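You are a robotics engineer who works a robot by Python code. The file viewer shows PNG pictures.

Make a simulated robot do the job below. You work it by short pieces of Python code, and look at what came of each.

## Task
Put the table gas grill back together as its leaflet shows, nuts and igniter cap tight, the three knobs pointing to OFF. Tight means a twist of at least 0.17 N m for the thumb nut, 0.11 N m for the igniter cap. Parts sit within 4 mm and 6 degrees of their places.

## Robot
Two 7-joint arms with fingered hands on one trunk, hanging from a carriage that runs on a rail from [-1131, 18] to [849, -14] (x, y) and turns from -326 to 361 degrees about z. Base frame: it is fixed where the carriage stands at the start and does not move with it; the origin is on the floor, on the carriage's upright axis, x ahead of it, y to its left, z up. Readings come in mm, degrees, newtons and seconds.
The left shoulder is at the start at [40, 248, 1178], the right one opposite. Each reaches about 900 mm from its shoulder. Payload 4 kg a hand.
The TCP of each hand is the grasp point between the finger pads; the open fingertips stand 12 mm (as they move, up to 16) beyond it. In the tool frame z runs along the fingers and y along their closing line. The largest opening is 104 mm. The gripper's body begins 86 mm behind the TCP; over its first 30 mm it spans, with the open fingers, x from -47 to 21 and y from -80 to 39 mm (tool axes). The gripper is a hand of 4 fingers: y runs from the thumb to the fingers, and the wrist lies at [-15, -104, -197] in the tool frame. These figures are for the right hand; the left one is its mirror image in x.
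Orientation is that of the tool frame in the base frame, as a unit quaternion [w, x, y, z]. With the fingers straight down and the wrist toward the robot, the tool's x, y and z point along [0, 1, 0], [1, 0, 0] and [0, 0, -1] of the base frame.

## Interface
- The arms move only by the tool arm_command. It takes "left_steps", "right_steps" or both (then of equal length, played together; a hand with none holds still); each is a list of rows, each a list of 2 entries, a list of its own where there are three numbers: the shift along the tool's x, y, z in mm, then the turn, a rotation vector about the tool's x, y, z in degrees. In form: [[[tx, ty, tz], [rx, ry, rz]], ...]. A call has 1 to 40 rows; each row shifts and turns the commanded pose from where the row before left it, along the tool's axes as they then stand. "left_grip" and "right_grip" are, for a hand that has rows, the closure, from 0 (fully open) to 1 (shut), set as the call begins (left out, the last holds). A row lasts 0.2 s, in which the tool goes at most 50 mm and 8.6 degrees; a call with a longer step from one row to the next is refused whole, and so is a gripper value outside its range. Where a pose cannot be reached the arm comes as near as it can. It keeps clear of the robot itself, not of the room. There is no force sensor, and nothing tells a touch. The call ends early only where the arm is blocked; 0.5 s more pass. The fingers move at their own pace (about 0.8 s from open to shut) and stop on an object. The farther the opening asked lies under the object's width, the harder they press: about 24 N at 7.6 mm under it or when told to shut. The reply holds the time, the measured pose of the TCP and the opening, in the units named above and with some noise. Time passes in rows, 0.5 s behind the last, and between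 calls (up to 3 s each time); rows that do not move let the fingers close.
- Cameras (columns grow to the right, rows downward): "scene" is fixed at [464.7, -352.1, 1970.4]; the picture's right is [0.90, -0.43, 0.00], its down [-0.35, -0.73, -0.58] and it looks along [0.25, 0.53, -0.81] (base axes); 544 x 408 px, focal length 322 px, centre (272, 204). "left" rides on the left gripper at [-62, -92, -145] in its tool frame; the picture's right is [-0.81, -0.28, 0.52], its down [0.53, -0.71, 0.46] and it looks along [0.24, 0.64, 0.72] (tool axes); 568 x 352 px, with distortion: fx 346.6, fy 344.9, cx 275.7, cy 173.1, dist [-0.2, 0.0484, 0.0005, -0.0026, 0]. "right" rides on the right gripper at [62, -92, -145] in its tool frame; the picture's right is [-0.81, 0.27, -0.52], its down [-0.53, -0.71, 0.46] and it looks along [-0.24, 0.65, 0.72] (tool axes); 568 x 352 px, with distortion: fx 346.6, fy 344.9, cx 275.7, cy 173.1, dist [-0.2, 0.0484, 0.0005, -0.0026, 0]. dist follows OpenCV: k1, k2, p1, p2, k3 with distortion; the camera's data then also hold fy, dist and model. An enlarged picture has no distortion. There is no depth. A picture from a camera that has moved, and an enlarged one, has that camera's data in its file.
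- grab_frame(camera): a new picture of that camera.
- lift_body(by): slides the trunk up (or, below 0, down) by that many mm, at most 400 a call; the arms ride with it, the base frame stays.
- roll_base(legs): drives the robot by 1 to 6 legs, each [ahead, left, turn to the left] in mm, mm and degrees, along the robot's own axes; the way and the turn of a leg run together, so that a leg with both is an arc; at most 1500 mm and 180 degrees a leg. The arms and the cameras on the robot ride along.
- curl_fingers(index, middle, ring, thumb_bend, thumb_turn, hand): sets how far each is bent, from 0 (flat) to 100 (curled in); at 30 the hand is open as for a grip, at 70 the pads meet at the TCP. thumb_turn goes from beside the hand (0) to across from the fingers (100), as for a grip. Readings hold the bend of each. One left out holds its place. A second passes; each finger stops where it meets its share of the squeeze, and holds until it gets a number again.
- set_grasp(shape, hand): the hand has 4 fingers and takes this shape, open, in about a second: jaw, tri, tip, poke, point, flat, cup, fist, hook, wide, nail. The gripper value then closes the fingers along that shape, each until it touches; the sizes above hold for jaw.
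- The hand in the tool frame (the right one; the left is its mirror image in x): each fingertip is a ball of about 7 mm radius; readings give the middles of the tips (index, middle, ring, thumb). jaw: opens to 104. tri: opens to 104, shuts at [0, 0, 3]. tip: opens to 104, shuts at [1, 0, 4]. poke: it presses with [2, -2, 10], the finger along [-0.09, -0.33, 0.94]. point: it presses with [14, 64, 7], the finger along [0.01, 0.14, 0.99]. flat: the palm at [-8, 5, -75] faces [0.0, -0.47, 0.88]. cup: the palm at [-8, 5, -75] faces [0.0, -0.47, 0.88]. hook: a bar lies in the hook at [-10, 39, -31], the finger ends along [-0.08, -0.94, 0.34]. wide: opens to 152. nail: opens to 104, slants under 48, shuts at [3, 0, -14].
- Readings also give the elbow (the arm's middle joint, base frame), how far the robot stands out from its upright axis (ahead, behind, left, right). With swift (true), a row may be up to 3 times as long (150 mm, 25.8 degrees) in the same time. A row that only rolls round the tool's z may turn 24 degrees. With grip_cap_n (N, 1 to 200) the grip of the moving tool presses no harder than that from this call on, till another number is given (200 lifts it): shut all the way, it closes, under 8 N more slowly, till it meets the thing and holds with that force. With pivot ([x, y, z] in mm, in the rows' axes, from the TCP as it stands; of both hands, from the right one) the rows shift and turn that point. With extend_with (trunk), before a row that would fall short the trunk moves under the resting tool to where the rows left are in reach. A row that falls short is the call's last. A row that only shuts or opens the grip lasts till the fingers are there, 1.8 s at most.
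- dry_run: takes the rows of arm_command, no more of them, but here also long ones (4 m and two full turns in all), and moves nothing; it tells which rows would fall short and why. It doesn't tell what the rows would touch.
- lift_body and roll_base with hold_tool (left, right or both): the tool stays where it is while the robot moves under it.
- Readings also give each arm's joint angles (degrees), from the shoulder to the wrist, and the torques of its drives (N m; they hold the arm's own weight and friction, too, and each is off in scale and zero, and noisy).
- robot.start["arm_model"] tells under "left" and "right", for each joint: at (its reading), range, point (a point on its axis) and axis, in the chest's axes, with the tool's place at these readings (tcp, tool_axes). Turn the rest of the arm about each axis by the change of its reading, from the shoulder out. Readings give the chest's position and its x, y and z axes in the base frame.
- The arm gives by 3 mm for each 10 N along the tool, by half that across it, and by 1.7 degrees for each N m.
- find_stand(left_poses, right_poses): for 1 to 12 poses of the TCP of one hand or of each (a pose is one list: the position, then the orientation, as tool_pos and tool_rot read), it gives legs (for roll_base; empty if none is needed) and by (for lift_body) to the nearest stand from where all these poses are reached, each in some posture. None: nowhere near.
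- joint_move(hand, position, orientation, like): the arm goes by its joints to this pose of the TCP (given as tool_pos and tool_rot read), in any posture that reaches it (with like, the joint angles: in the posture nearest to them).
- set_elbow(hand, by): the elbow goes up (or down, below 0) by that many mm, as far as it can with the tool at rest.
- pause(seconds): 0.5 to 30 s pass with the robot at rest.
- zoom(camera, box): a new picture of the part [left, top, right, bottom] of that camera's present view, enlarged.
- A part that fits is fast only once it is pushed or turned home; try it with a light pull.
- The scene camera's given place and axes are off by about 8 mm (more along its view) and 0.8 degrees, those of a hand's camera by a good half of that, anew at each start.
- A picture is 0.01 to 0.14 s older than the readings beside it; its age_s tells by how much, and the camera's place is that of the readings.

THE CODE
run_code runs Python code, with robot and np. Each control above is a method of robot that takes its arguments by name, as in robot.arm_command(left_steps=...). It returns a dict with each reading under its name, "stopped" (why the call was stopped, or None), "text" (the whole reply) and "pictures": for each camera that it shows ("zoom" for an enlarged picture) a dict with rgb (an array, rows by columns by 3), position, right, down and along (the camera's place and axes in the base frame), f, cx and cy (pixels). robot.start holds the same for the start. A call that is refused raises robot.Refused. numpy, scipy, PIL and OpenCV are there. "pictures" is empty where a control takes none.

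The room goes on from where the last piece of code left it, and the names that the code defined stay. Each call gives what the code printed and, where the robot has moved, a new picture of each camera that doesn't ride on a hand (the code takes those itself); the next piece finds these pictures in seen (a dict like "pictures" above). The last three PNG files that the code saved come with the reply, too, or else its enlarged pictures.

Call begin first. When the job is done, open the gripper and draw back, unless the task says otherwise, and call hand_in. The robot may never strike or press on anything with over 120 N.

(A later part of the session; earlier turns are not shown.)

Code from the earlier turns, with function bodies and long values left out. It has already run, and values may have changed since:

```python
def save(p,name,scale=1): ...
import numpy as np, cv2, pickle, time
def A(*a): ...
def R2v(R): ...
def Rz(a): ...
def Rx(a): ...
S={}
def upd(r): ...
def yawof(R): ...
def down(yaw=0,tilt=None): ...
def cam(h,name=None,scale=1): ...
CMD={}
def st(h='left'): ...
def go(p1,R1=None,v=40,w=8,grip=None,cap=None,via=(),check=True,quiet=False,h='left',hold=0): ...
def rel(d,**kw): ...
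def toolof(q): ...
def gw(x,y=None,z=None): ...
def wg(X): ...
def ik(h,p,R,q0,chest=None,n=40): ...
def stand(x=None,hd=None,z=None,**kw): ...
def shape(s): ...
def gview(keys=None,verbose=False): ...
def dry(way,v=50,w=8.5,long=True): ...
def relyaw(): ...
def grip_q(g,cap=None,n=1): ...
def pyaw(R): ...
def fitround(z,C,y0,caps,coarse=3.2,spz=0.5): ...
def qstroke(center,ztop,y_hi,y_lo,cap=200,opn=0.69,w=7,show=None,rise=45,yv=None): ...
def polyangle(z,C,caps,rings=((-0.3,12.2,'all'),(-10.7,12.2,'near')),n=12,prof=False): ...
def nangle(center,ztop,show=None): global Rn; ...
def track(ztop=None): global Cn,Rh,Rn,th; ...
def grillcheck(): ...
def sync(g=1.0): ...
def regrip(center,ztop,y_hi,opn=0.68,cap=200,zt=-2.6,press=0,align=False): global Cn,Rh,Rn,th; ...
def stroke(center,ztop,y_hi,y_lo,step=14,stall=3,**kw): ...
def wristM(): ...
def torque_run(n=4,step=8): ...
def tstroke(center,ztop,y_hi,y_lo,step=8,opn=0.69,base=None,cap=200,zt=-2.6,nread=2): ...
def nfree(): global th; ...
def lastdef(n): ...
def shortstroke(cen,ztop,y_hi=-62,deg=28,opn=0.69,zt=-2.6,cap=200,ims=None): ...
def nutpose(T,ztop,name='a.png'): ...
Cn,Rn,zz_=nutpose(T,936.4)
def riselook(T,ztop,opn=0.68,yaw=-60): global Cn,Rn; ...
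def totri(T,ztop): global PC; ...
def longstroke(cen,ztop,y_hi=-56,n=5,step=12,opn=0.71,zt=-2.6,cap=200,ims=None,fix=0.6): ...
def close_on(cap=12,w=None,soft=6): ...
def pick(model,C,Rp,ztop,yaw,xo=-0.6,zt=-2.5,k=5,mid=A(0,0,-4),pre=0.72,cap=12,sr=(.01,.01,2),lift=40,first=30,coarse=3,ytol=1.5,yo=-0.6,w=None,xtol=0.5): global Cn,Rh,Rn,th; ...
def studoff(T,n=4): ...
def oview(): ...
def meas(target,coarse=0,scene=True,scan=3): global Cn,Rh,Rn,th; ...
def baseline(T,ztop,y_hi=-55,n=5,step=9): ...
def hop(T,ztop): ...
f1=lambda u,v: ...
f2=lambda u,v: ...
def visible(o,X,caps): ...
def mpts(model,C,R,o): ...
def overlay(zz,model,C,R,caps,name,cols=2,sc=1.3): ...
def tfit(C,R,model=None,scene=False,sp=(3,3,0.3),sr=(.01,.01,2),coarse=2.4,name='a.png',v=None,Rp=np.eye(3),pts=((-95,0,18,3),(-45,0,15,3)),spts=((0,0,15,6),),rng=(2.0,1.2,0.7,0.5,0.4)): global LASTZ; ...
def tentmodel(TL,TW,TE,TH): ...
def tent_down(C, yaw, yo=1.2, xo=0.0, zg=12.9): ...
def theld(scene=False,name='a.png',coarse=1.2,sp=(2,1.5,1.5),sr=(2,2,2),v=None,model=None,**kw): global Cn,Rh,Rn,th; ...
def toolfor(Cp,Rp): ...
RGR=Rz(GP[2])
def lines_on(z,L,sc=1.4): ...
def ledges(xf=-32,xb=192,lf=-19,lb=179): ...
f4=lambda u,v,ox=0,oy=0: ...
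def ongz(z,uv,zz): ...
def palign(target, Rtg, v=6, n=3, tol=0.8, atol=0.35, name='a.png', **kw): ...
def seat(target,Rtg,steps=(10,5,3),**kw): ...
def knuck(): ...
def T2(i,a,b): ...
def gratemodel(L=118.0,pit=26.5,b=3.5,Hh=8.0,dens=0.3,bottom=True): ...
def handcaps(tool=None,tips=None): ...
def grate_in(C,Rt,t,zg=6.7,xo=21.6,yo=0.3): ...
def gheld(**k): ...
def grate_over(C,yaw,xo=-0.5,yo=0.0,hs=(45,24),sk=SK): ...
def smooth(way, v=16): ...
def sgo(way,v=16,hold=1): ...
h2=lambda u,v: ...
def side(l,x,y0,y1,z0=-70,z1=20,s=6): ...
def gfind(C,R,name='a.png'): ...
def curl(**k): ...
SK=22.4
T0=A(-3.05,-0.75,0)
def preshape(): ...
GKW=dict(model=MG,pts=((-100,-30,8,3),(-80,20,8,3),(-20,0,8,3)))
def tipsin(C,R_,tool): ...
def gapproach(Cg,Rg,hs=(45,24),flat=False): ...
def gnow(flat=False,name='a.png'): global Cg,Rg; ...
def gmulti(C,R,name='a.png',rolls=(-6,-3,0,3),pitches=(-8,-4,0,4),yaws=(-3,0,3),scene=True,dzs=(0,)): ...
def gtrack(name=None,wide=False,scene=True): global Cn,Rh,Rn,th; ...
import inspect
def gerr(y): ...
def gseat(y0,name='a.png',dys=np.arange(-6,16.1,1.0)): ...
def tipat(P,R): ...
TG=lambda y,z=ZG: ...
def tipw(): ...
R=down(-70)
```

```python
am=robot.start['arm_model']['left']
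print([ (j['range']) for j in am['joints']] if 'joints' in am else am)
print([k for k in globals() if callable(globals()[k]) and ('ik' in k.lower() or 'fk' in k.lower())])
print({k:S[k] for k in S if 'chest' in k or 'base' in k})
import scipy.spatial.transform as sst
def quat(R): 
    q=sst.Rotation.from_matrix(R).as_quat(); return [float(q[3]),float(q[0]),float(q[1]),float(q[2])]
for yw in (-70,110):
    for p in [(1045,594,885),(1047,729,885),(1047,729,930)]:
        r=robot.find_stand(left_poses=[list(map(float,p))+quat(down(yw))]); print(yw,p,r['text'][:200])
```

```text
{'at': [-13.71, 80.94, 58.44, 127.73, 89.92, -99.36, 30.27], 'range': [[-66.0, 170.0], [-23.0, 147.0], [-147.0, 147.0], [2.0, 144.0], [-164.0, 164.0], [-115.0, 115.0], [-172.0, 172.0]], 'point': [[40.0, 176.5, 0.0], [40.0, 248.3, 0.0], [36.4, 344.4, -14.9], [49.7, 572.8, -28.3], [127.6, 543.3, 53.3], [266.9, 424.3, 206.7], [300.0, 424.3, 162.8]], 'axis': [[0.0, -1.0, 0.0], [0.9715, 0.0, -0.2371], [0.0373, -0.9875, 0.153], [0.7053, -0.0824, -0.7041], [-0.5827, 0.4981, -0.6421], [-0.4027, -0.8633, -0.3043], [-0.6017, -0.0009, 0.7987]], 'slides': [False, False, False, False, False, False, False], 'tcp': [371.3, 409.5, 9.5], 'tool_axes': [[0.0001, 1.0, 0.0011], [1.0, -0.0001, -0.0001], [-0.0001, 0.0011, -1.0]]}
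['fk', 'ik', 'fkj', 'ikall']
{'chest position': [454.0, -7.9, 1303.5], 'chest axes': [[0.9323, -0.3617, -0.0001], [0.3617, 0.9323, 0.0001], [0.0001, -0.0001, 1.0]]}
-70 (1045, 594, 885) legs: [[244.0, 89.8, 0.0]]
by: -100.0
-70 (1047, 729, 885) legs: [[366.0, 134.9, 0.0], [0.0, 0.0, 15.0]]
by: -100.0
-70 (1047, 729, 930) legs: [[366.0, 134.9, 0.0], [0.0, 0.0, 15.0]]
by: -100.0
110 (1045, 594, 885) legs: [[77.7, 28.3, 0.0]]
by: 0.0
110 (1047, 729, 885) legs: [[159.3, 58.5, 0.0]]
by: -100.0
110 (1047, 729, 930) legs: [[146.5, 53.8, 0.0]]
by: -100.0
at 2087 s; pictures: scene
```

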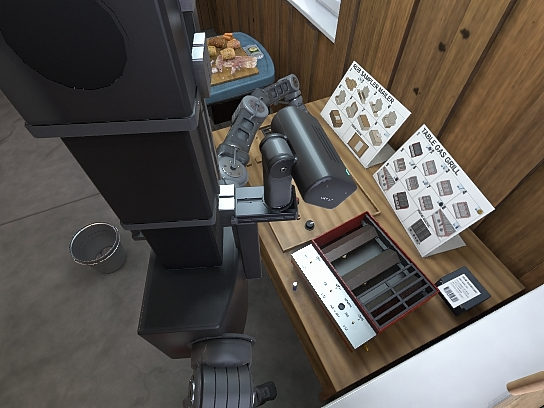

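```python
import dis
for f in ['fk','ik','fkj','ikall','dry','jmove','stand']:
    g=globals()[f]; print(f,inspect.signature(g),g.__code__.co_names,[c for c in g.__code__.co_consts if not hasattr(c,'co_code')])
print({k:S[k] for k in S if k.startswith('right') and ('pos' in k or 'elbow' in k or 'joint' in k)}); print([k for k in S])
print({k:S[k] for k in S if 'out' in k})
```

```text
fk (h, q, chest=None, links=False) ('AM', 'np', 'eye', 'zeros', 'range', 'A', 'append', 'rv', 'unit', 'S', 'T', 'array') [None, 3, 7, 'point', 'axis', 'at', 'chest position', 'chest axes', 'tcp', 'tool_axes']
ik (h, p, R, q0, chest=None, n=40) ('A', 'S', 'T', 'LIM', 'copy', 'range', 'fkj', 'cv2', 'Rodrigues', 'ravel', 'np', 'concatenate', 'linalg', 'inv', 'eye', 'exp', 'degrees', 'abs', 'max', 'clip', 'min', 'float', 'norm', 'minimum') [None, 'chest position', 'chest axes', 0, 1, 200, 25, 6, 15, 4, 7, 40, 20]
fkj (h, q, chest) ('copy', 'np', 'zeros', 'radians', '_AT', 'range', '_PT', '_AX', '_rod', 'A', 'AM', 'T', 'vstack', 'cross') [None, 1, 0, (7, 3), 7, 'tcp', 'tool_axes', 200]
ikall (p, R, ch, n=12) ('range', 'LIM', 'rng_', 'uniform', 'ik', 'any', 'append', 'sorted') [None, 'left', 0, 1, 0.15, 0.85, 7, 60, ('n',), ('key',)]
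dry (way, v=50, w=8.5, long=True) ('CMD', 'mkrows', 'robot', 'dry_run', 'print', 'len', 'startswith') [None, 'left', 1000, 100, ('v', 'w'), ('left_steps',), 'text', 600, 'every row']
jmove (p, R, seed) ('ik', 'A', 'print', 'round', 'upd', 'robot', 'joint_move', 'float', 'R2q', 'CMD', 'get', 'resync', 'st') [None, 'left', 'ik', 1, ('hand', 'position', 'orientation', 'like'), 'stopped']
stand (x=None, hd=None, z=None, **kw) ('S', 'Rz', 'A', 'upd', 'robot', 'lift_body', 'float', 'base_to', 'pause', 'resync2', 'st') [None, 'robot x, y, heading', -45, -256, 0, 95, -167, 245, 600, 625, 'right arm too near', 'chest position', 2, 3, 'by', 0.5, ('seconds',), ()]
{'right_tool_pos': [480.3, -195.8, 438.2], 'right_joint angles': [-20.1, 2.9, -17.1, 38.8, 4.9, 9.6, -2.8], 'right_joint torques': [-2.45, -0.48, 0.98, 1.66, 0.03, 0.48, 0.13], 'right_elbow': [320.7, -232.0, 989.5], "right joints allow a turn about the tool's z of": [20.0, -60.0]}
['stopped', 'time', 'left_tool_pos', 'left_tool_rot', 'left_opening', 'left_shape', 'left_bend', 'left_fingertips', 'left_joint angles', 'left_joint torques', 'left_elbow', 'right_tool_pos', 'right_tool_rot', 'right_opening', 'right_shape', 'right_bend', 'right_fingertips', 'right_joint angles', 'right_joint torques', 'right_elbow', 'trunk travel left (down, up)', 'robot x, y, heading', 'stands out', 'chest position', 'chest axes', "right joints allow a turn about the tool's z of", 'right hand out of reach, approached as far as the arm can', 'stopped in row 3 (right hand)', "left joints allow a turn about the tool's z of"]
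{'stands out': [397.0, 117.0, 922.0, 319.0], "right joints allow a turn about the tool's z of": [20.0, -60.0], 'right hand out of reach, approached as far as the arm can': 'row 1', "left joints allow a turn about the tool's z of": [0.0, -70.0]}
at 2087 s; pictures: none, as the robot has not moved
```

```python
def chestat(x,hd,z): return (A(x,-8,z),Rz(hd))
def ikpath(way,q0,ch,n=8):
    q=A(q0,) if False else np.array(q0,float); out=[]
    for (p0,y0),(p1,y1) in zip(way[:-1],way[1:]):
        for s in np.linspace(0,1,n+1)[1:]:
            r=ik('left',A(p0)*(1-s)+A(p1)*s,down(y0*(1-s)+y1*s),q,ch); q=r[0]
        print(p1,y1,np.round(q),[round(float(x),1) for x in r[1:]])
ch=chestat(540,-21,1300)
q0=[76,56,-95,126,41,-55,48]
print('A'); ikpath([((960,-70,1000),-70),((955,45,1000),-70),((1040,240,1000),-70),((1040,400,910),-70),((1045,594,885),-70)],[78,54,-94,120,61,-47,27],ch)
print('B'); ikpath([((960,-70,1000),-70),((955,45,1000),-70),((1040,240,1000),-70),((1040,400,910),-70),((1040,400,910),-25),((1040,400,910),20),((1040,400,910),65),((1040,400,910),110),((1045,594,885),110),((1047,729,885),110)],[78,54,-94,120,61,-47,27],ch)
```

```text
A
(955, 45, 1000) -70 [ 43.  81. -63. 140.  63. -46.  12.] [0.0, 4.5]
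(1040, 240, 1000) -70 [ 56. 104. -78. 120. 116. -39. -50.] [0.0, 23.7]
(1040, 400, 910) -70 [  76.  105. -110.   96.  137.  -45.  -89.] [0.0, 27.2]
(1045, 594, 885) -70 [  39.   90.  -93.   48.  164.  -70. -125.] [33.5, 0.0]
B
(955, 45, 1000) -70 [ 43.  81. -63. 140.  63. -46.  12.] [0.0, 4.5]
(1040, 240, 1000) -70 [ 56. 104. -78. 120. 116. -39. -50.] [0.0, 23.7]
(1040, 400, 910) -70 [  76.  105. -110.   96.  137.  -45.  -89.] [0.0, 27.2]
(1040, 400, 910) -25 [ 40. 111. -88. 113. 100.  -5. -13.] [0.0, 30.9]
(1040, 400, 910) 20 [-44. 141. -37. 124. 164.  37.   5.] [8.2, 0.0]
(1040, 400, 910) 65 [-66. 147. -31. 128. 164.  13. 104.] [274.1, 0.0]
(1040, 400, 910) 110 [ 27.  86. -56. 108.  62. -98. 157.] [0.0, 15.0]
(1045, 594, 885) 110 [ 20.  95. -62.  86.  67. -73. 137.] [0.0, 35.3]
(1047, 729, 885) 110 [ 19.  90. -63.  59.  74. -62. 115.] [0.0, 52.9]
at 2087 s; pictures: none, as the robot has not moved
```

```python
go((980,420,1000),down(-70),v=35,quiet=True); st()
stand(x=540)
sync(); go((1040,400,960),down(-70),v=35,quiet=True); st()
upd(robot.set_elbow(hand='left',by=-90)); sync(); st()
way=[(A(1040,400,960),down(y)) for y in range(-55,111,15)]
dry(way)
```

```text
pos [981.6 419.5 998.6] yaw -69.9 tilt 0.1 dev [ 1.6 -0.5 -1.4] [ 0.  -0.1  0.1] open 96.8 q [62, 109, -88, 95, 138, -55, -84] elb [636, 532, 1339]
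base [535.2, -8.0, -20.8] [535.4, -9.0, 1301.9]
pos [1061.7  417.5  999.6] yaw -69.9 tilt 0.3 dev [-0.1 -0.2 -0.1] [-0. -0.  0.] open 96.8 q [62, 108, -88, 95, 138, -55, -84] elb [716, 527, 1339]
pos [1040.5  400.4  959.7] yaw -69.9 tilt 0.3 dev [ 0.5  0.4 -0.3] [-0.1 -0.2  0.1] open 96.8 q [61, 109, -93, 100, 139, -47, -87] elb [717, 528, 1338]
pos [1040.1  400.8  960. ] yaw -69.9 tilt 0.1 dev [-0.5  0.   0.1] [-0.  -0.1  0.1] open 96.8 q [111, 115, -124, 100, 115, -62, -74] elb [678, 531, 1243]
12 every row is in reach
left fingertips at the last pose, as now bent (base frame): [[1028.0, 458.0, 957.0], [1011.0, 452.0, 956.0], [1019.0, 384.0, 1016.0], [1060.0, 343.0, 958.0]]
at 2097 s; pictures: scene
```

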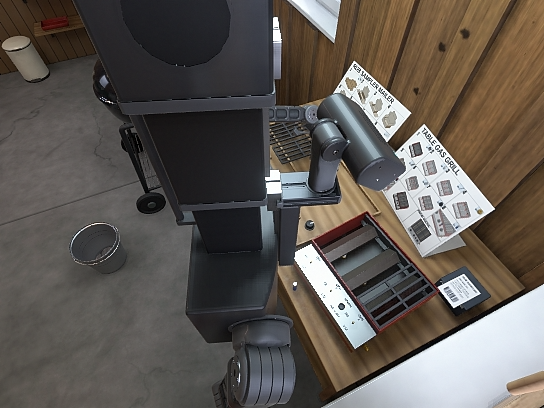

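```python
for y in range(-40,111,30):
    t0=S['time']; go((1040,400,960),down(y),v=35,w=5,quiet=True); print(round(S['time']-t0,1),end=' '); st()
```

```text
4.0 pos [1039.9  398.8  959.8] yaw -40.1 tilt 0.2 dev [-0.1 -1.2 -0.2] [-0.2  0.1 -0.1] open 96.8 q [104, 122, -120, 111, 99, -44, -38] elb [636, 531, 1254]
1.8 pos [1039.9  398.   960.2] yaw -10.1 tilt 0.2 dev [-0.1 -2.   0.2] [ 0.   0.2 -0.1] open 96.8 q [100, 125, -120, 122, 63, -39, 17] elb [614, 525, 1255]
1.9 pos [1038.6  399.6  960.7] yaw 20.0 tilt 0.3 dev [-1.4 -0.4  0.7] [ 0.3 -0.   0. ] open 96.8 q [111, 126, -129, 128, 35, -59, 61] elb [621, 523, 1222]
1.8 pos [1039.9  399.   958.9] yaw 50.1 tilt 0.1 dev [-0.1 -1.  -1.1] [ 0.1 -0.   0.1] open 96.8 q [103, 111, -126, 128, 33, -78, 102] elb [695, 532, 1265]
1.7 pos [1039.8  398.3  959.3] yaw 80.0 tilt 0.1 dev [-0.2 -1.7 -0.7] [-0.  -0.1  0. ] open 96.8 q [100, 99, -124, 122, 46, -94, 131] elb [759, 518, 1282]
1.9 pos [1040.3  398.6  958.9] yaw 109.9 tilt 0.1 dev [ 0.3 -1.4 -1.1] [ 0.1  0.  -0.1] open 96.8 q [99, 90, -122, 111, 66, -102, 156] elb [808, 501, 1289]
at 2110 s; pictures: scene
```

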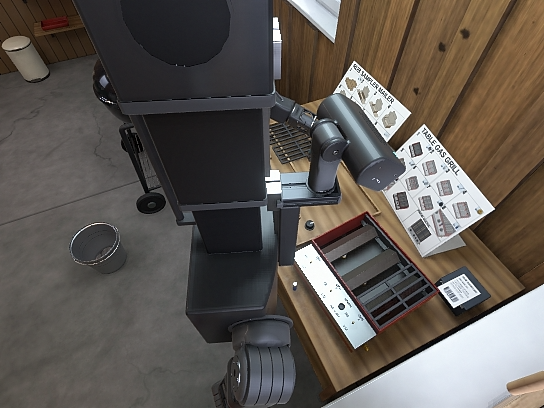

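```python
Cg=A(1043,594,878); Rg=Rz(178.1)
R=Rg@down(-90+SK); print(yawof(R))
go(Cg-R@(T0+A(0,0,70)),R,v=30,hold=1,quiet=True); st()
shape('tri'); curl(index=47,middle=40.3,thumb_bend=45.3)
Cg,Rg,tool=tfit(Cg,Rg,coarse=6,**GKW); print(Cg,pyaw(Rg)); save(cam('left'),'b.png')
```

```text
110.5
pos [1039.7  591.9  946.5] yaw 110.0 tilt 0.1 dev [-0.2 -1.7 -1.5] [ 0.  -0.1 -0.5] open 96.8 q [97, 102, -120, 92, 57, -89, 129] elb [737, 521, 1282]
tips [[-6.0, 42.8, 4.8], [11.2, 46.5, 4.0], [-3.0, -41.2, 3.3]] bend [42.0, 40.0, 95.0, 44.0, 97.0] open 69.0
[1044.1   595.77  878.23] 178.21156399043417
at 2117 s; pictures: scene, a.png, b.png
```

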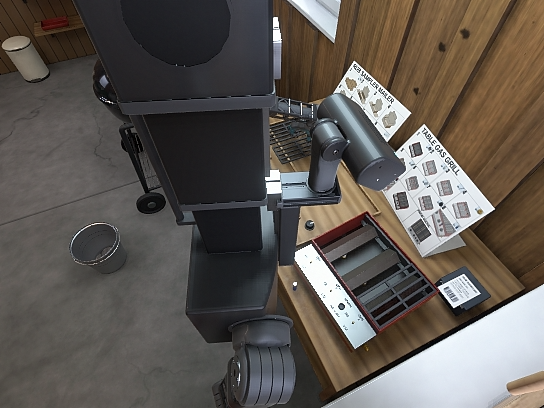

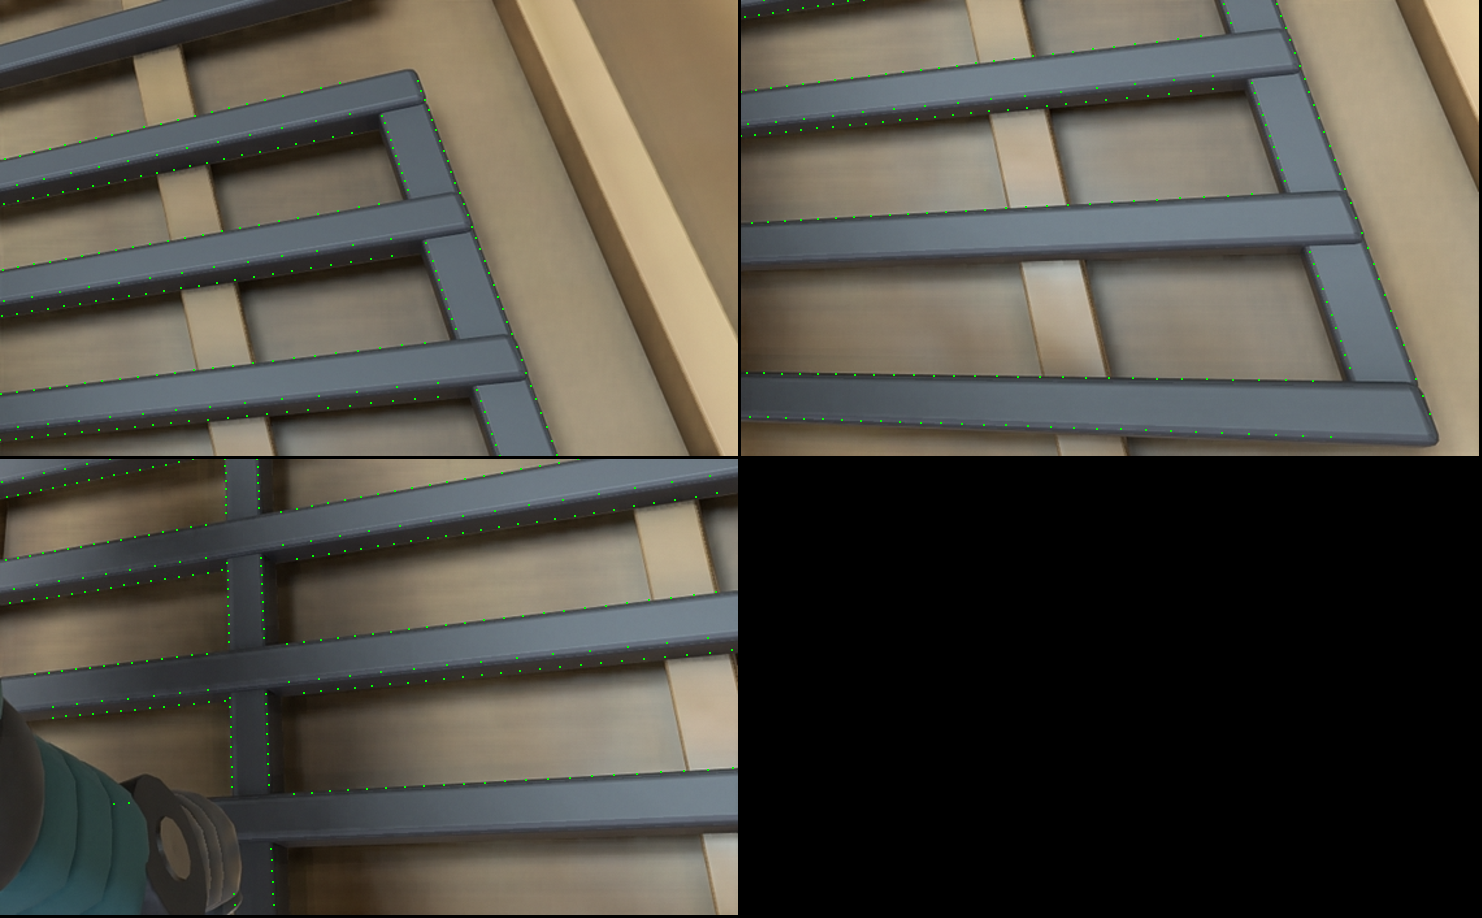

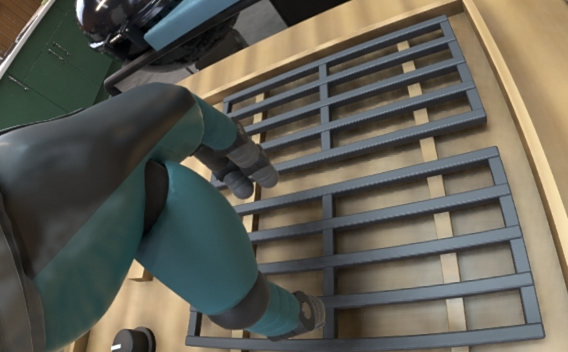

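```python
def tipsg(sk=SK,t0=T0):
    out=[]
    for i in (0,1,3):
        x,y,z=S['left_fingertips'][i]; dx,dy=x-t0[0],y-t0[1]; c,s=np.cos(np.radians(sk)),np.sin(np.radians(sk))
        out.append((round(dx*c+dy*s,1),round(-(dy*c-dx*s),1)))
    return A(out)
print(tipsg())
upd(robot.pause(seconds=1)); print(S['left_fingertips'],S['left_bend']); print(tipsg())
```

```text
[[ 13.9 -41.4]
 [ 31.2 -38.3]
 [-15.4  37.4]]
[[-6.3, 37.0, 4.5], [11.2, 46.5, 4.0], [25.3, -7.0, -56.4], [-3.0, -41.2, 3.3]] [47.0, 40.0, 95.0, 44.0, 98.0]
[[ 11.4 -36.1]
 [ 31.2 -38.3]
 [-15.4  37.4]]
at 2118 s; pictures: scene
```

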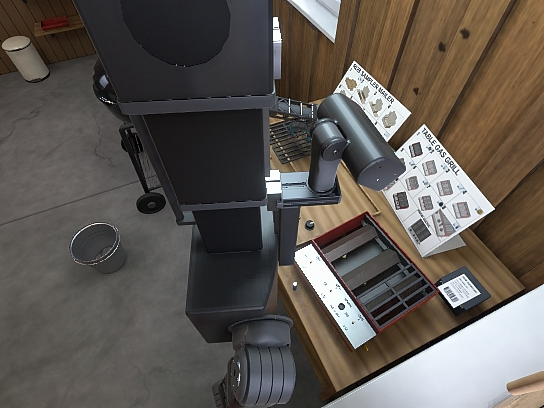

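```python
curl(index=45.2); upd(robot.pause(seconds=1.5)); print(S['left_fingertips'],S['left_bend']); print(tipsg())
T0=A(-3.8,-0.6,0); print(tipsg(t0=T0))
Cg[2]=878
Cg,Rg,t=gapproach(Cg,Rg,flat=True); st()
```

```text
tips [[-6.8, 38.8, 4.3], [11.2, 46.5, 4.0], [-3.0, -41.2, 3.3]] bend [45.0, 40.0, 95.0, 45.0, 98.0] open 65.2
[[-6.8, 38.8, 4.3], [11.2, 46.5, 4.0], [25.3, -7.0, -56.4], [-3.0, -41.2, 3.3]] [45.0, 40.0, 95.0, 45.0, 98.0]
[[ 11.6 -38. ]
 [ 31.2 -38.3]
 [-15.4  37.4]]
[[ 12.2 -37.6]
 [ 31.8 -37.8]
 [-14.7  37.8]]
45 [1044.05  595.68  878.  ] in tool [-3.51 -1.84 46.21] tips [[12.5, -38.7, 42.0], [32.1, -39.0, 42.2], [-14.4, 36.7, 42.9]]
24 [1044.1   594.23  878.  ] in tool [-3.55 -1.44 24.27] tips [[12.4, -38.6, 19.7], [31.9, -38.8, 20.0], [-14.7, 36.8, 21.2]]
  in tool [-3.36  0.3  23.52] tips [[11.5, -37.0, 19.0], [31.1, -37.2, 19.3], [-15.5, 38.4, 20.4]]
  in tool [-4.48 -0.63 24.45] tips [[12.9, -37.4, 20.0], [32.5, -37.7, 20.3], [-14.2, 37.9, 21.3]]
  in tool [-3.1  -0.76 24.14] tips [[11.7, -38.1, 19.6], [31.3, -38.3, 19.9], [-15.4, 37.3, 21.1]]
  in tool [-3.2  -0.69 24.1 ] tips [[11.7, -38.0, 19.5], [31.3, -38.2, 19.9], [-15.3, 37.4, 21.0]]
  in tool [-4.71 -0.61 23.76] tips [[13.1, -37.3, 19.3], [32.7, -37.6, 19.6], [-13.9, 38.1, 20.7]]
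pos [1039.5  593.7  900.7] yaw 110.7 tilt 0.4 dev [ 0.  -0.7 -1.3] [-0.4  0.1  0.1] open 65.2 q [94, 98, -125, 87, 60, -81, 132] elb [763, 518, 1284]
at 2125 s; pictures: scene, a.png
```

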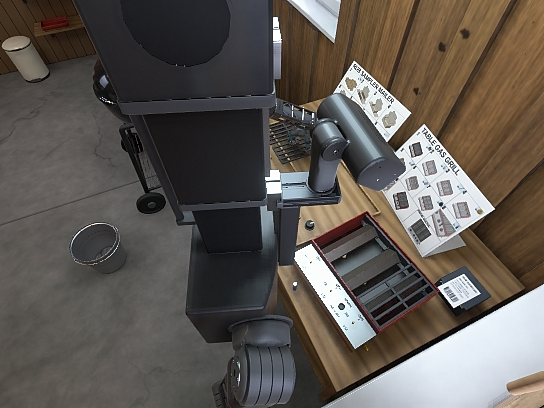

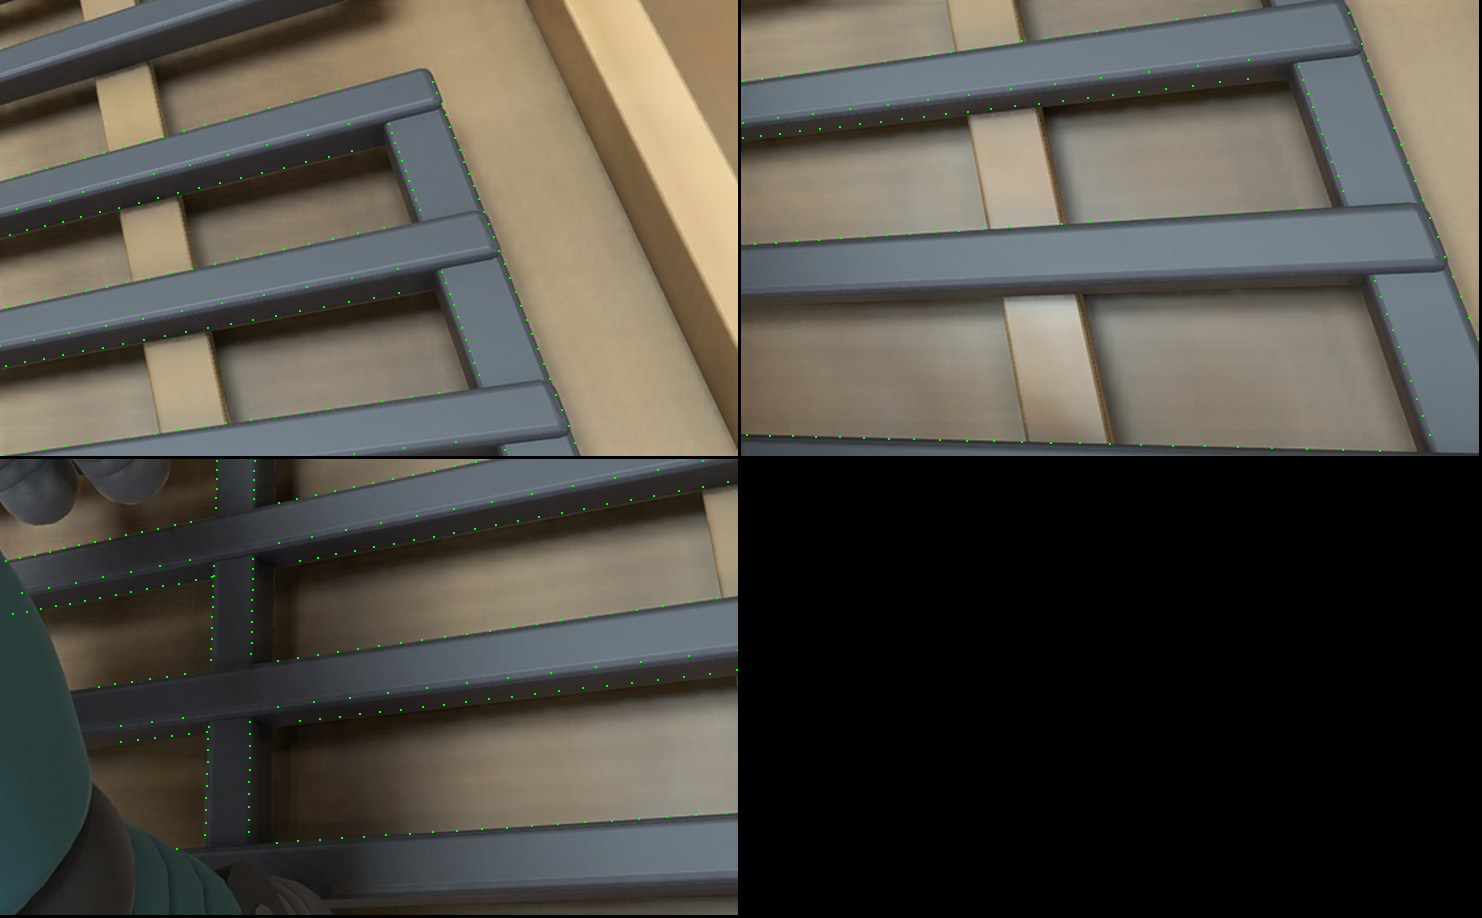

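```python
rel((0,0,-9),v=4,check=False,quiet=True,hold=1); tool,t=gnow(True)
rel((0,0,-(t[2]-6.5)),v=3,check=False,quiet=True,hold=1); tool,t=gnow(True); st()
```

```text
grate [1043.95  595.21  878.  ] in tool [-4.3  -0.37 15.6 ] tips [[12.6, -37.2, 11.1], [32.2, -37.5, 11.4], [-14.4, 38.2, 12.5]] dev [-0.1 -0.2 -0.4] [-0.4  0.1  0.1]
grate [1044.27  595.65  878.  ] in tool [-4.37 -0.47  7.37] tips [[12.8, -37.2, 3.2], [32.4, -37.4, 3.6], [-13.7, 38.2, 4.0]] dev [ 1.1 -0.1  0.7] [0.1 0.4 0.1]
pos [1040.6  594.3  884.6] yaw 110.7 tilt 0.4 dev [ 1.1 -0.1  0.7] [0.1 0.4 0.1] open 65.2 q [92, 95, -127, 86, 61, -78, 134] elb [776, 512, 1282]
at 2128 s; pictures: scene, a.png
```

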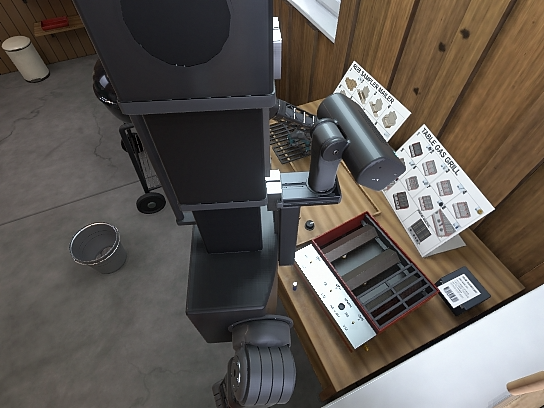

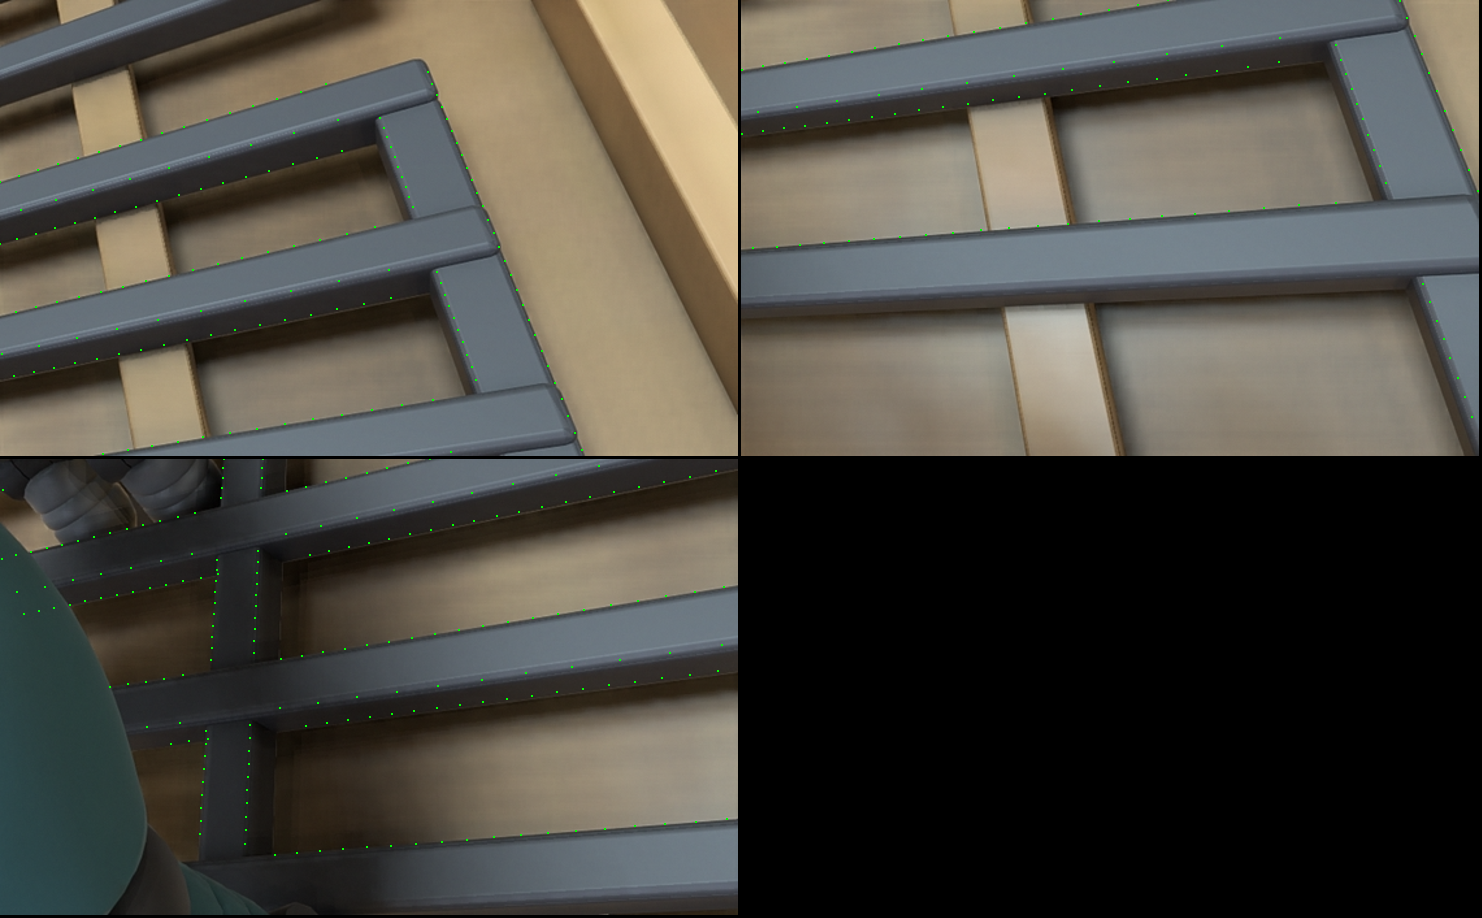

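```python
rel((0,0,-1),v=3,check=False,quiet=True)
grip_q(1.0,cap=200); upd(robot.pause(seconds=1.5)); print(S['left_fingertips'],S['left_bend'],S['left_opening'])
p,R_=toolof(cam('left')); th,Rh=R_.T@(Cg-p),R_.T@Rg
gtrack('a.png',wide=True,scene=False)
rel((0,0,14),v=4,check=False,quiet=True,hold=2)
gtrack('b.png',wide=True,scene=False); print(Cn); st()
```

```text
[[-9.1, 36.3, 4.3], [10.3, 43.6, 2.8], [24.7, -4.5, -64.9], [-1.3, -36.0, 3.3]] [48.0, 42.0, 100.0, 53.0, 99.0] 55.8
score [np.float64(3.0), np.float64(3.0), np.float64(3.0), np.float64(3.0), np.float64(2.99), np.float64(2.99)] [217.86 659.62 877.73] yaw 178.56 [-0.02  0.09  0.  ] in tool [-5.61 -0.14  6.05] tips [[10.3, -35.1, 1.8], [31.1, -34.7, 3.4], [-9.4, 34.9, 2.7]]
     rel [ 0.04 -0.32 21.89] open 55.8 thumb x -1.3 t 2130.5
score [np.float64(3.85), np.float64(3.85), np.float64(3.85), np.float64(3.85), np.float64(3.85), np.float64(3.85)] [219.07 657.65 890.04] yaw -179.37 [ 0.64 -0.87  0.  ] in tool [-5.77 -0.17  6.97] tips [[9.4, -35.4, 2.7], [29.6, -35.2, 2.3], [-9.8, 35.4, 3.4]]
     rel [ 0.17  0.72 20.08] open 55.0 thumb x -2.8 t 2132.4
[1045.69  595.1   890.04]
pos [1040.6  593.6  896.1] yaw 110.7 tilt 0.4 dev [ 1.1 -0.8 -0.8] [-0.4  0.2  0.1] open 55.0 q [92, 97, -125, 87, 61, -80, 133] elb [766, 516, 1281]
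at 2132 s; pictures: scene, a.png, b.png
```

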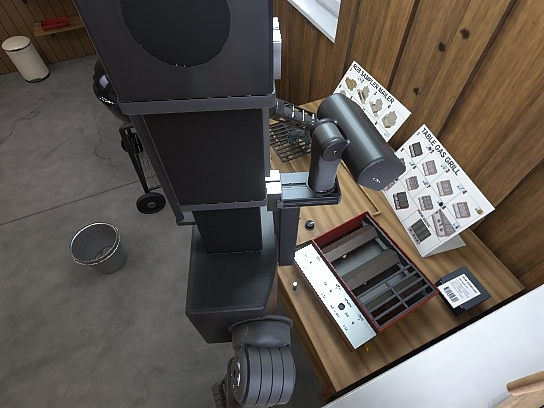

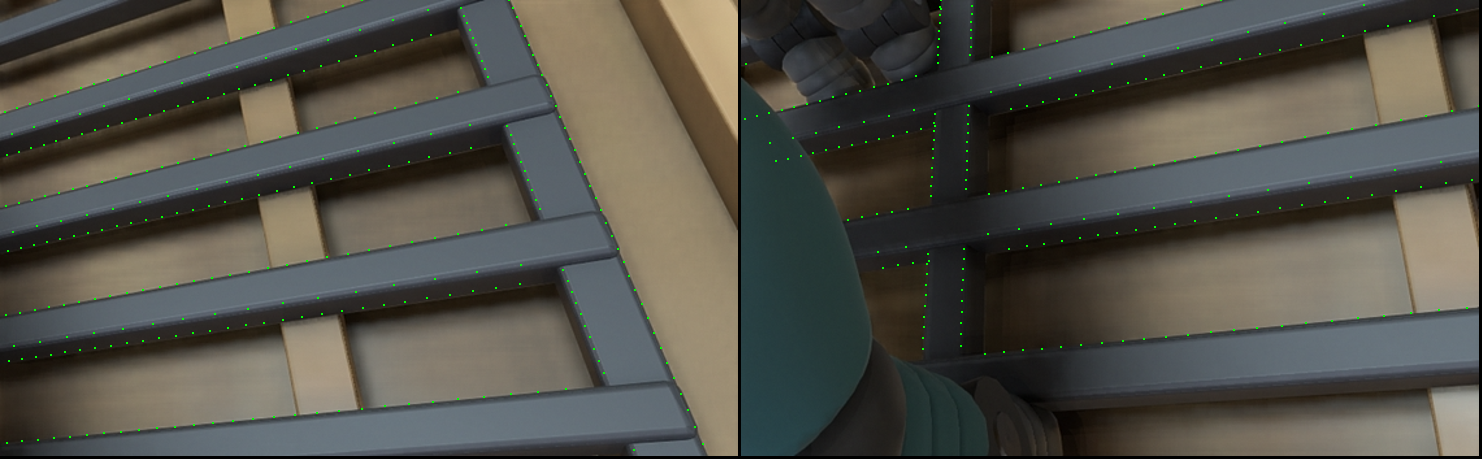

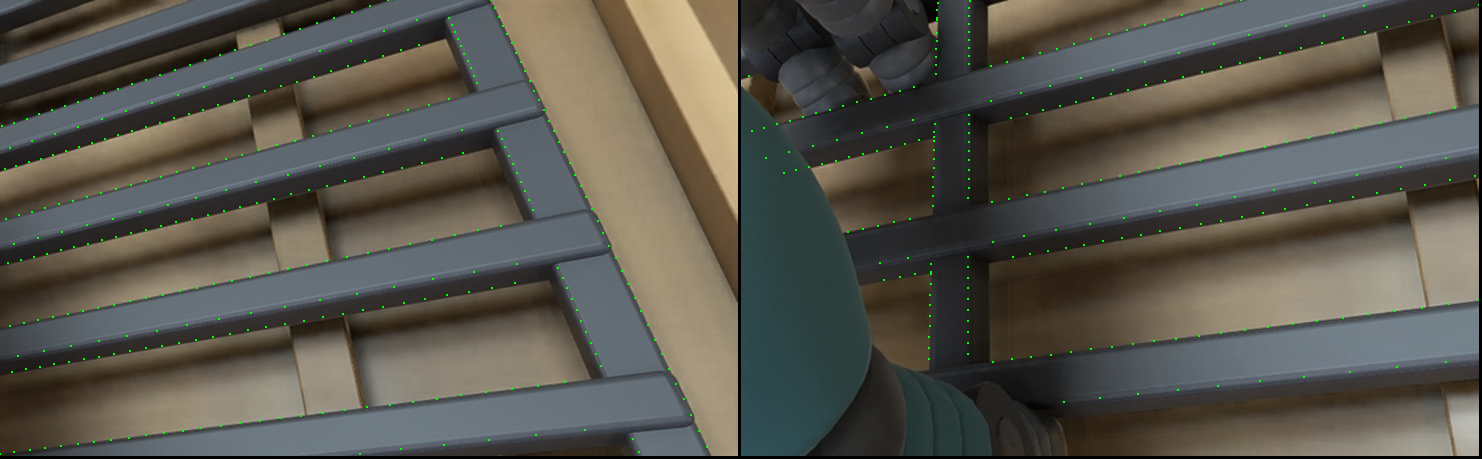

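```python
sgo([toolfor(A(1044,560,900),Rz(180)),toolfor(A(1040,430,902),Rz(180))],v=11); st()
gtrack('a.png',scene=False); print(Cn)
```

```text
pos [1035.   427.7  908.7] yaw 110.1 tilt 0.6 dev [ 0.6 -0.4 -0.2] [0.  0.2 0.1] open 54.9 q [89, 89, -120, 106, 63, -93, 156] elb [807, 500, 1288]
score [np.float64(3.88), np.float64(3.88), np.float64(3.88), np.float64(3.88), np.float64(3.88), np.float64(3.88)] [201.97 493.12 901.65] yaw -179.8 [ 0.15 -0.54  0.  ] in tool [-6.15 -0.21  6.99] tips [[8.5, -35.0, 2.9], [29.9, -35.1, 2.2], [-8.4, 33.9, 3.5]]
     rel [ 0.24  1.11 19.98] open 54.9 thumb x -2.5 t 2137.6
[1041.47  429.73  901.65]
at 2138 s; pictures: scene, a.png
```

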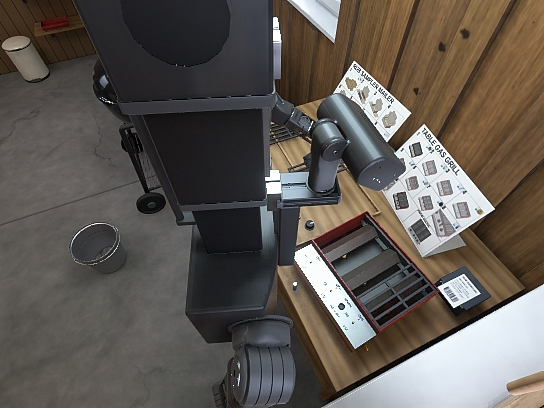

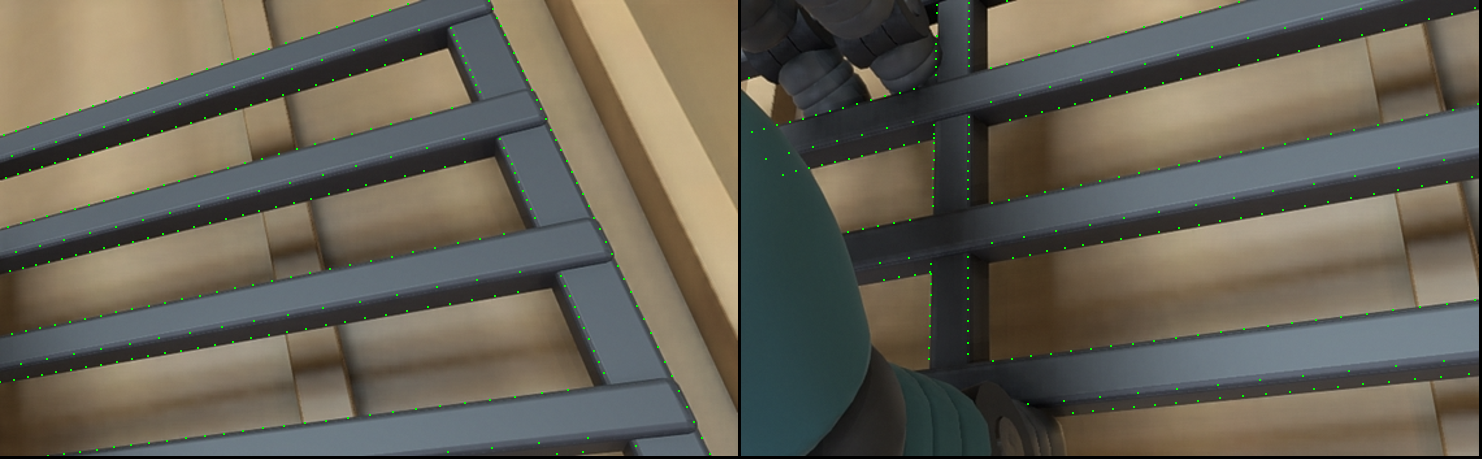

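```python
def gturn(C,a0,a1,step=2.5):
    n=int(np.ceil(abs(a1-a0)/step*1.3)); s=np.linspace(0,1,n+1)[1:]
    # trapezoid speed
    v=np.minimum(1,np.minimum((np.arange(n)+.5),(n-np.arange(n)-.5))/(0.23*n)); s=np.cumsum(v)/v.sum()
    p0,R0=CMD['left']; C0=p0+R0@th; Rg0=R0@Rh
    o=[]
    for u in s:
        R_=Rz((a1-a0)*u)@R0; Cc=C0*(1-u)+A(C)*u; o.append((Cc-R_@th,R_))
    for i in range(0,len(o),39):
        ch=o[i:i+39]; go(ch[-1][0],ch[-1][1],via=ch[:-1],v=50,w=8.5,check=False,hold=1 if i+39>=len(o) else 0,quiet=True)
gturn(A(1040,425,908),180,90,step=3.1); st(); gtrack('a.png',scene=False); print(Cn)
```

```text
pos [1037.5  431.5  914. ] yaw 20.5 tilt 0.9 dev [-0.6  0.6 -0.9] [-0.2  0.2  0.4] open 55.0 q [77, 114, -114, 120, 30, -40, 83] elb [672, 532, 1314]
score [np.float64(4.02), np.float64(4.03), np.float64(4.03), np.float64(4.02), np.float64(4.03), np.float64(4.02)] [200.03 489.63 907.42] yaw 90.66 [ 0.88 -0.42  0.  ] in tool [-5.98 -0.06  7.11] tips [[8.2, -34.9, 3.3], [29.6, -35.1, 2.5], [-8.5, 34.0, 3.4]]
     rel [ 0.66  1.49 19.84] open 55.0 thumb x -2.5 t 2145.6
[1039.8   426.11  907.42]
at 2146 s; pictures: scene, a.png
```

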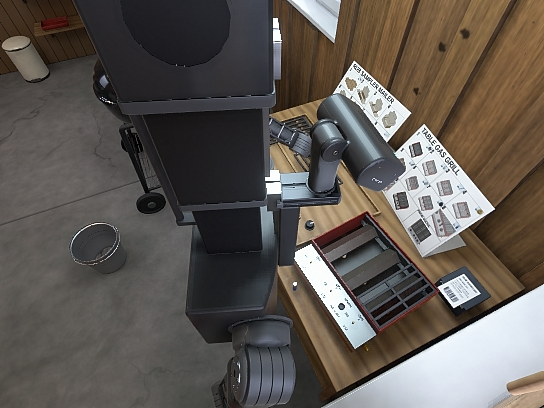

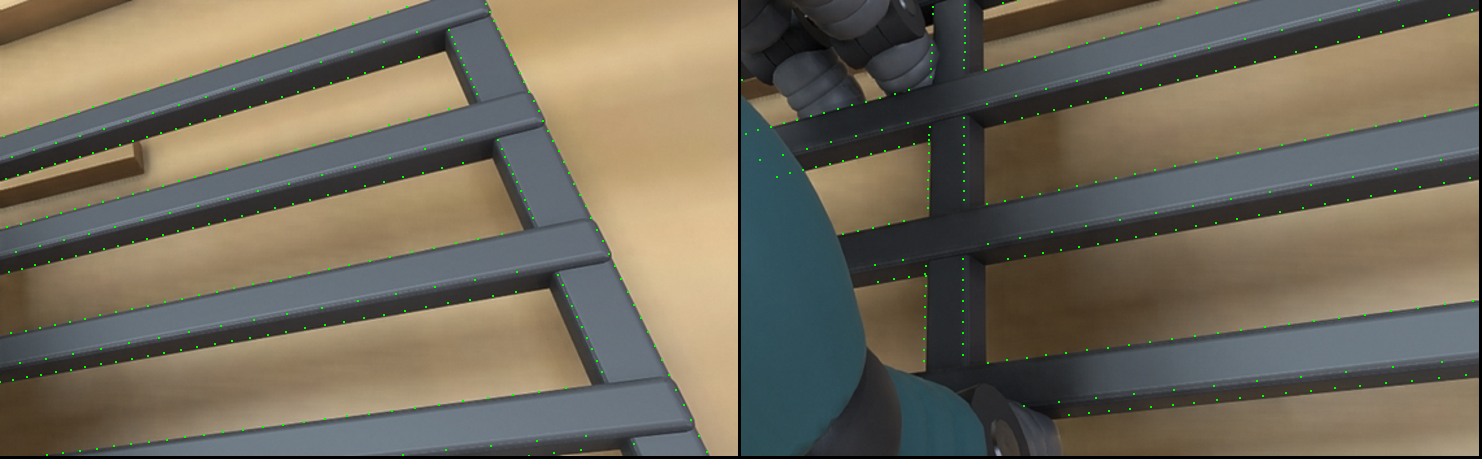

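```python
upd(robot.set_elbow(hand='left',by=-70)); st(); gtrack(None,scene=False) if False else None
gturn(A(1040,400,915),90,2,step=3.1); st(); gtrack('a.png',scene=False); print(Cn)
```

```text
pos [1037.6  431.9  913.9] yaw 20.5 tilt 0.9 dev [-0.5  1.  -1. ] [-0.2  0.2  0.4] open 55.0 q [102, 122, -130, 120, 33, -47, 66] elb [632, 529, 1249]
pos [1045.5  402.6  920.4] yaw -67.7 tilt 1.0 dev [-0.2  0.4 -1.6] [0.  0.3 0.2] open 54.7 q [97, 108, -123, 95, 127, -51, -81] elb [709, 531, 1275]
score [np.float64(4.24), np.float64(4.24), np.float64(4.24), np.float64(4.24), np.float64(4.24), np.float64(4.24)] [199.19 464.18 913.7 ] yaw 2.08 [ 0.7  -1.16  0.01] in tool [-5.5   0.03  7.45] tips [[9.0, -35.1, 3.4], [29.9, -34.5, 2.9], [-8.8, 35.3, 4.5]]
     rel [ 0.68  2.32 20.25] open 54.7 thumb x -1.7 t 2154.7
[1040.95  400.67  913.7 ]
at 2155 s; pictures: scene, a.png
```

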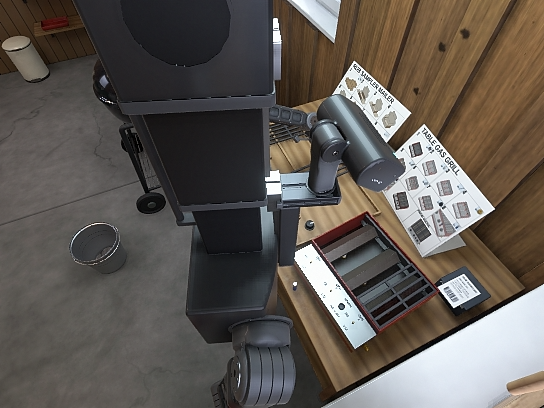

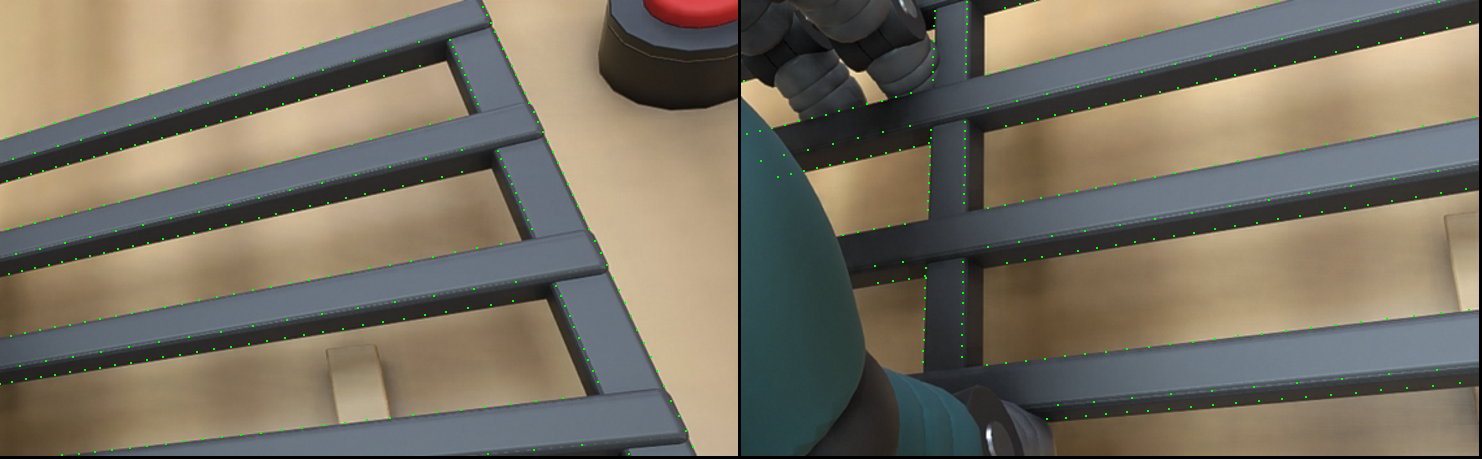

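```python
sgo([toolfor(A(1042,320,945),Rz(3)),toolfor(A(1030,225,996),RGR)],v=13); st(); gtrack('a.png',scene=False); print(Cn)
if th[2]<8.6 and abs(R2v(Rh@Rx(180))[1])<4:
    sgo([toolfor(A(1010,70,995),RGR),toolfor(TG(1.5,990),RGR)],v=13); st(); gtrack('a.png'); gerr(0)
```

```text
pos [1037.7  229.5 1003.7] yaw -64.9 tilt 2.6 dev [2.5 2.  0.5] [0.3 0.3 0.3] open 54.7 q [90, 104, -107, 121, 106, -45, -37] elb [733, 527, 1293]
score [np.float64(4.07), np.float64(4.09), np.float64(4.07), np.float64(4.07), np.float64(4.06), np.float64(4.09)] [176.46 290.41 995.89] yaw 5.09 [ 0.14  0.47 -0.  ] in tool [-5.69  0.3   7.89] tips [[8.9, -34.8, 3.8], [29.8, -34.4, 3.3], [-8.5, 35.7, 5.0]]
     rel [ 0.64  2.16 19.93] open 54.7 thumb x -1.7 t 2159.6
[1031.83  225.65  995.89]
pos [964.8 -67.3 997.3] yaw -65.5 tilt 2.2 dev [ 3.  -0.  -0.4] [-0.1 -0.1  0.1] open 54.8 q [88, 58, -107, 130, 54, -44, 42] elb [938, 380, 1280]
score [np.float64(7.72), np.float64(7.72), np.float64(7.73), np.float64(7.72), np.float64(7.72), np.float64(7.72)] [ 80.76   2.19 990.39] yaw 5.02 [ 0.75 -2.08  0.01] in tool [-5.95 -0.42  7.7 ] tips [[8.4, -35.2, 3.7], [29.5, -34.6, 2.8], [-8.9, 34.6, 4.7]]
     rel [ 1.08  4.35 19.45] open 54.8 thumb x -3.2 t 2168.1
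   err [ 2.46  2.19 21.79] [ 0.76 -2.08  0.56] dev [ 3.  -0.  -0.4]
at 2168 s; pictures: scene, a.png
```

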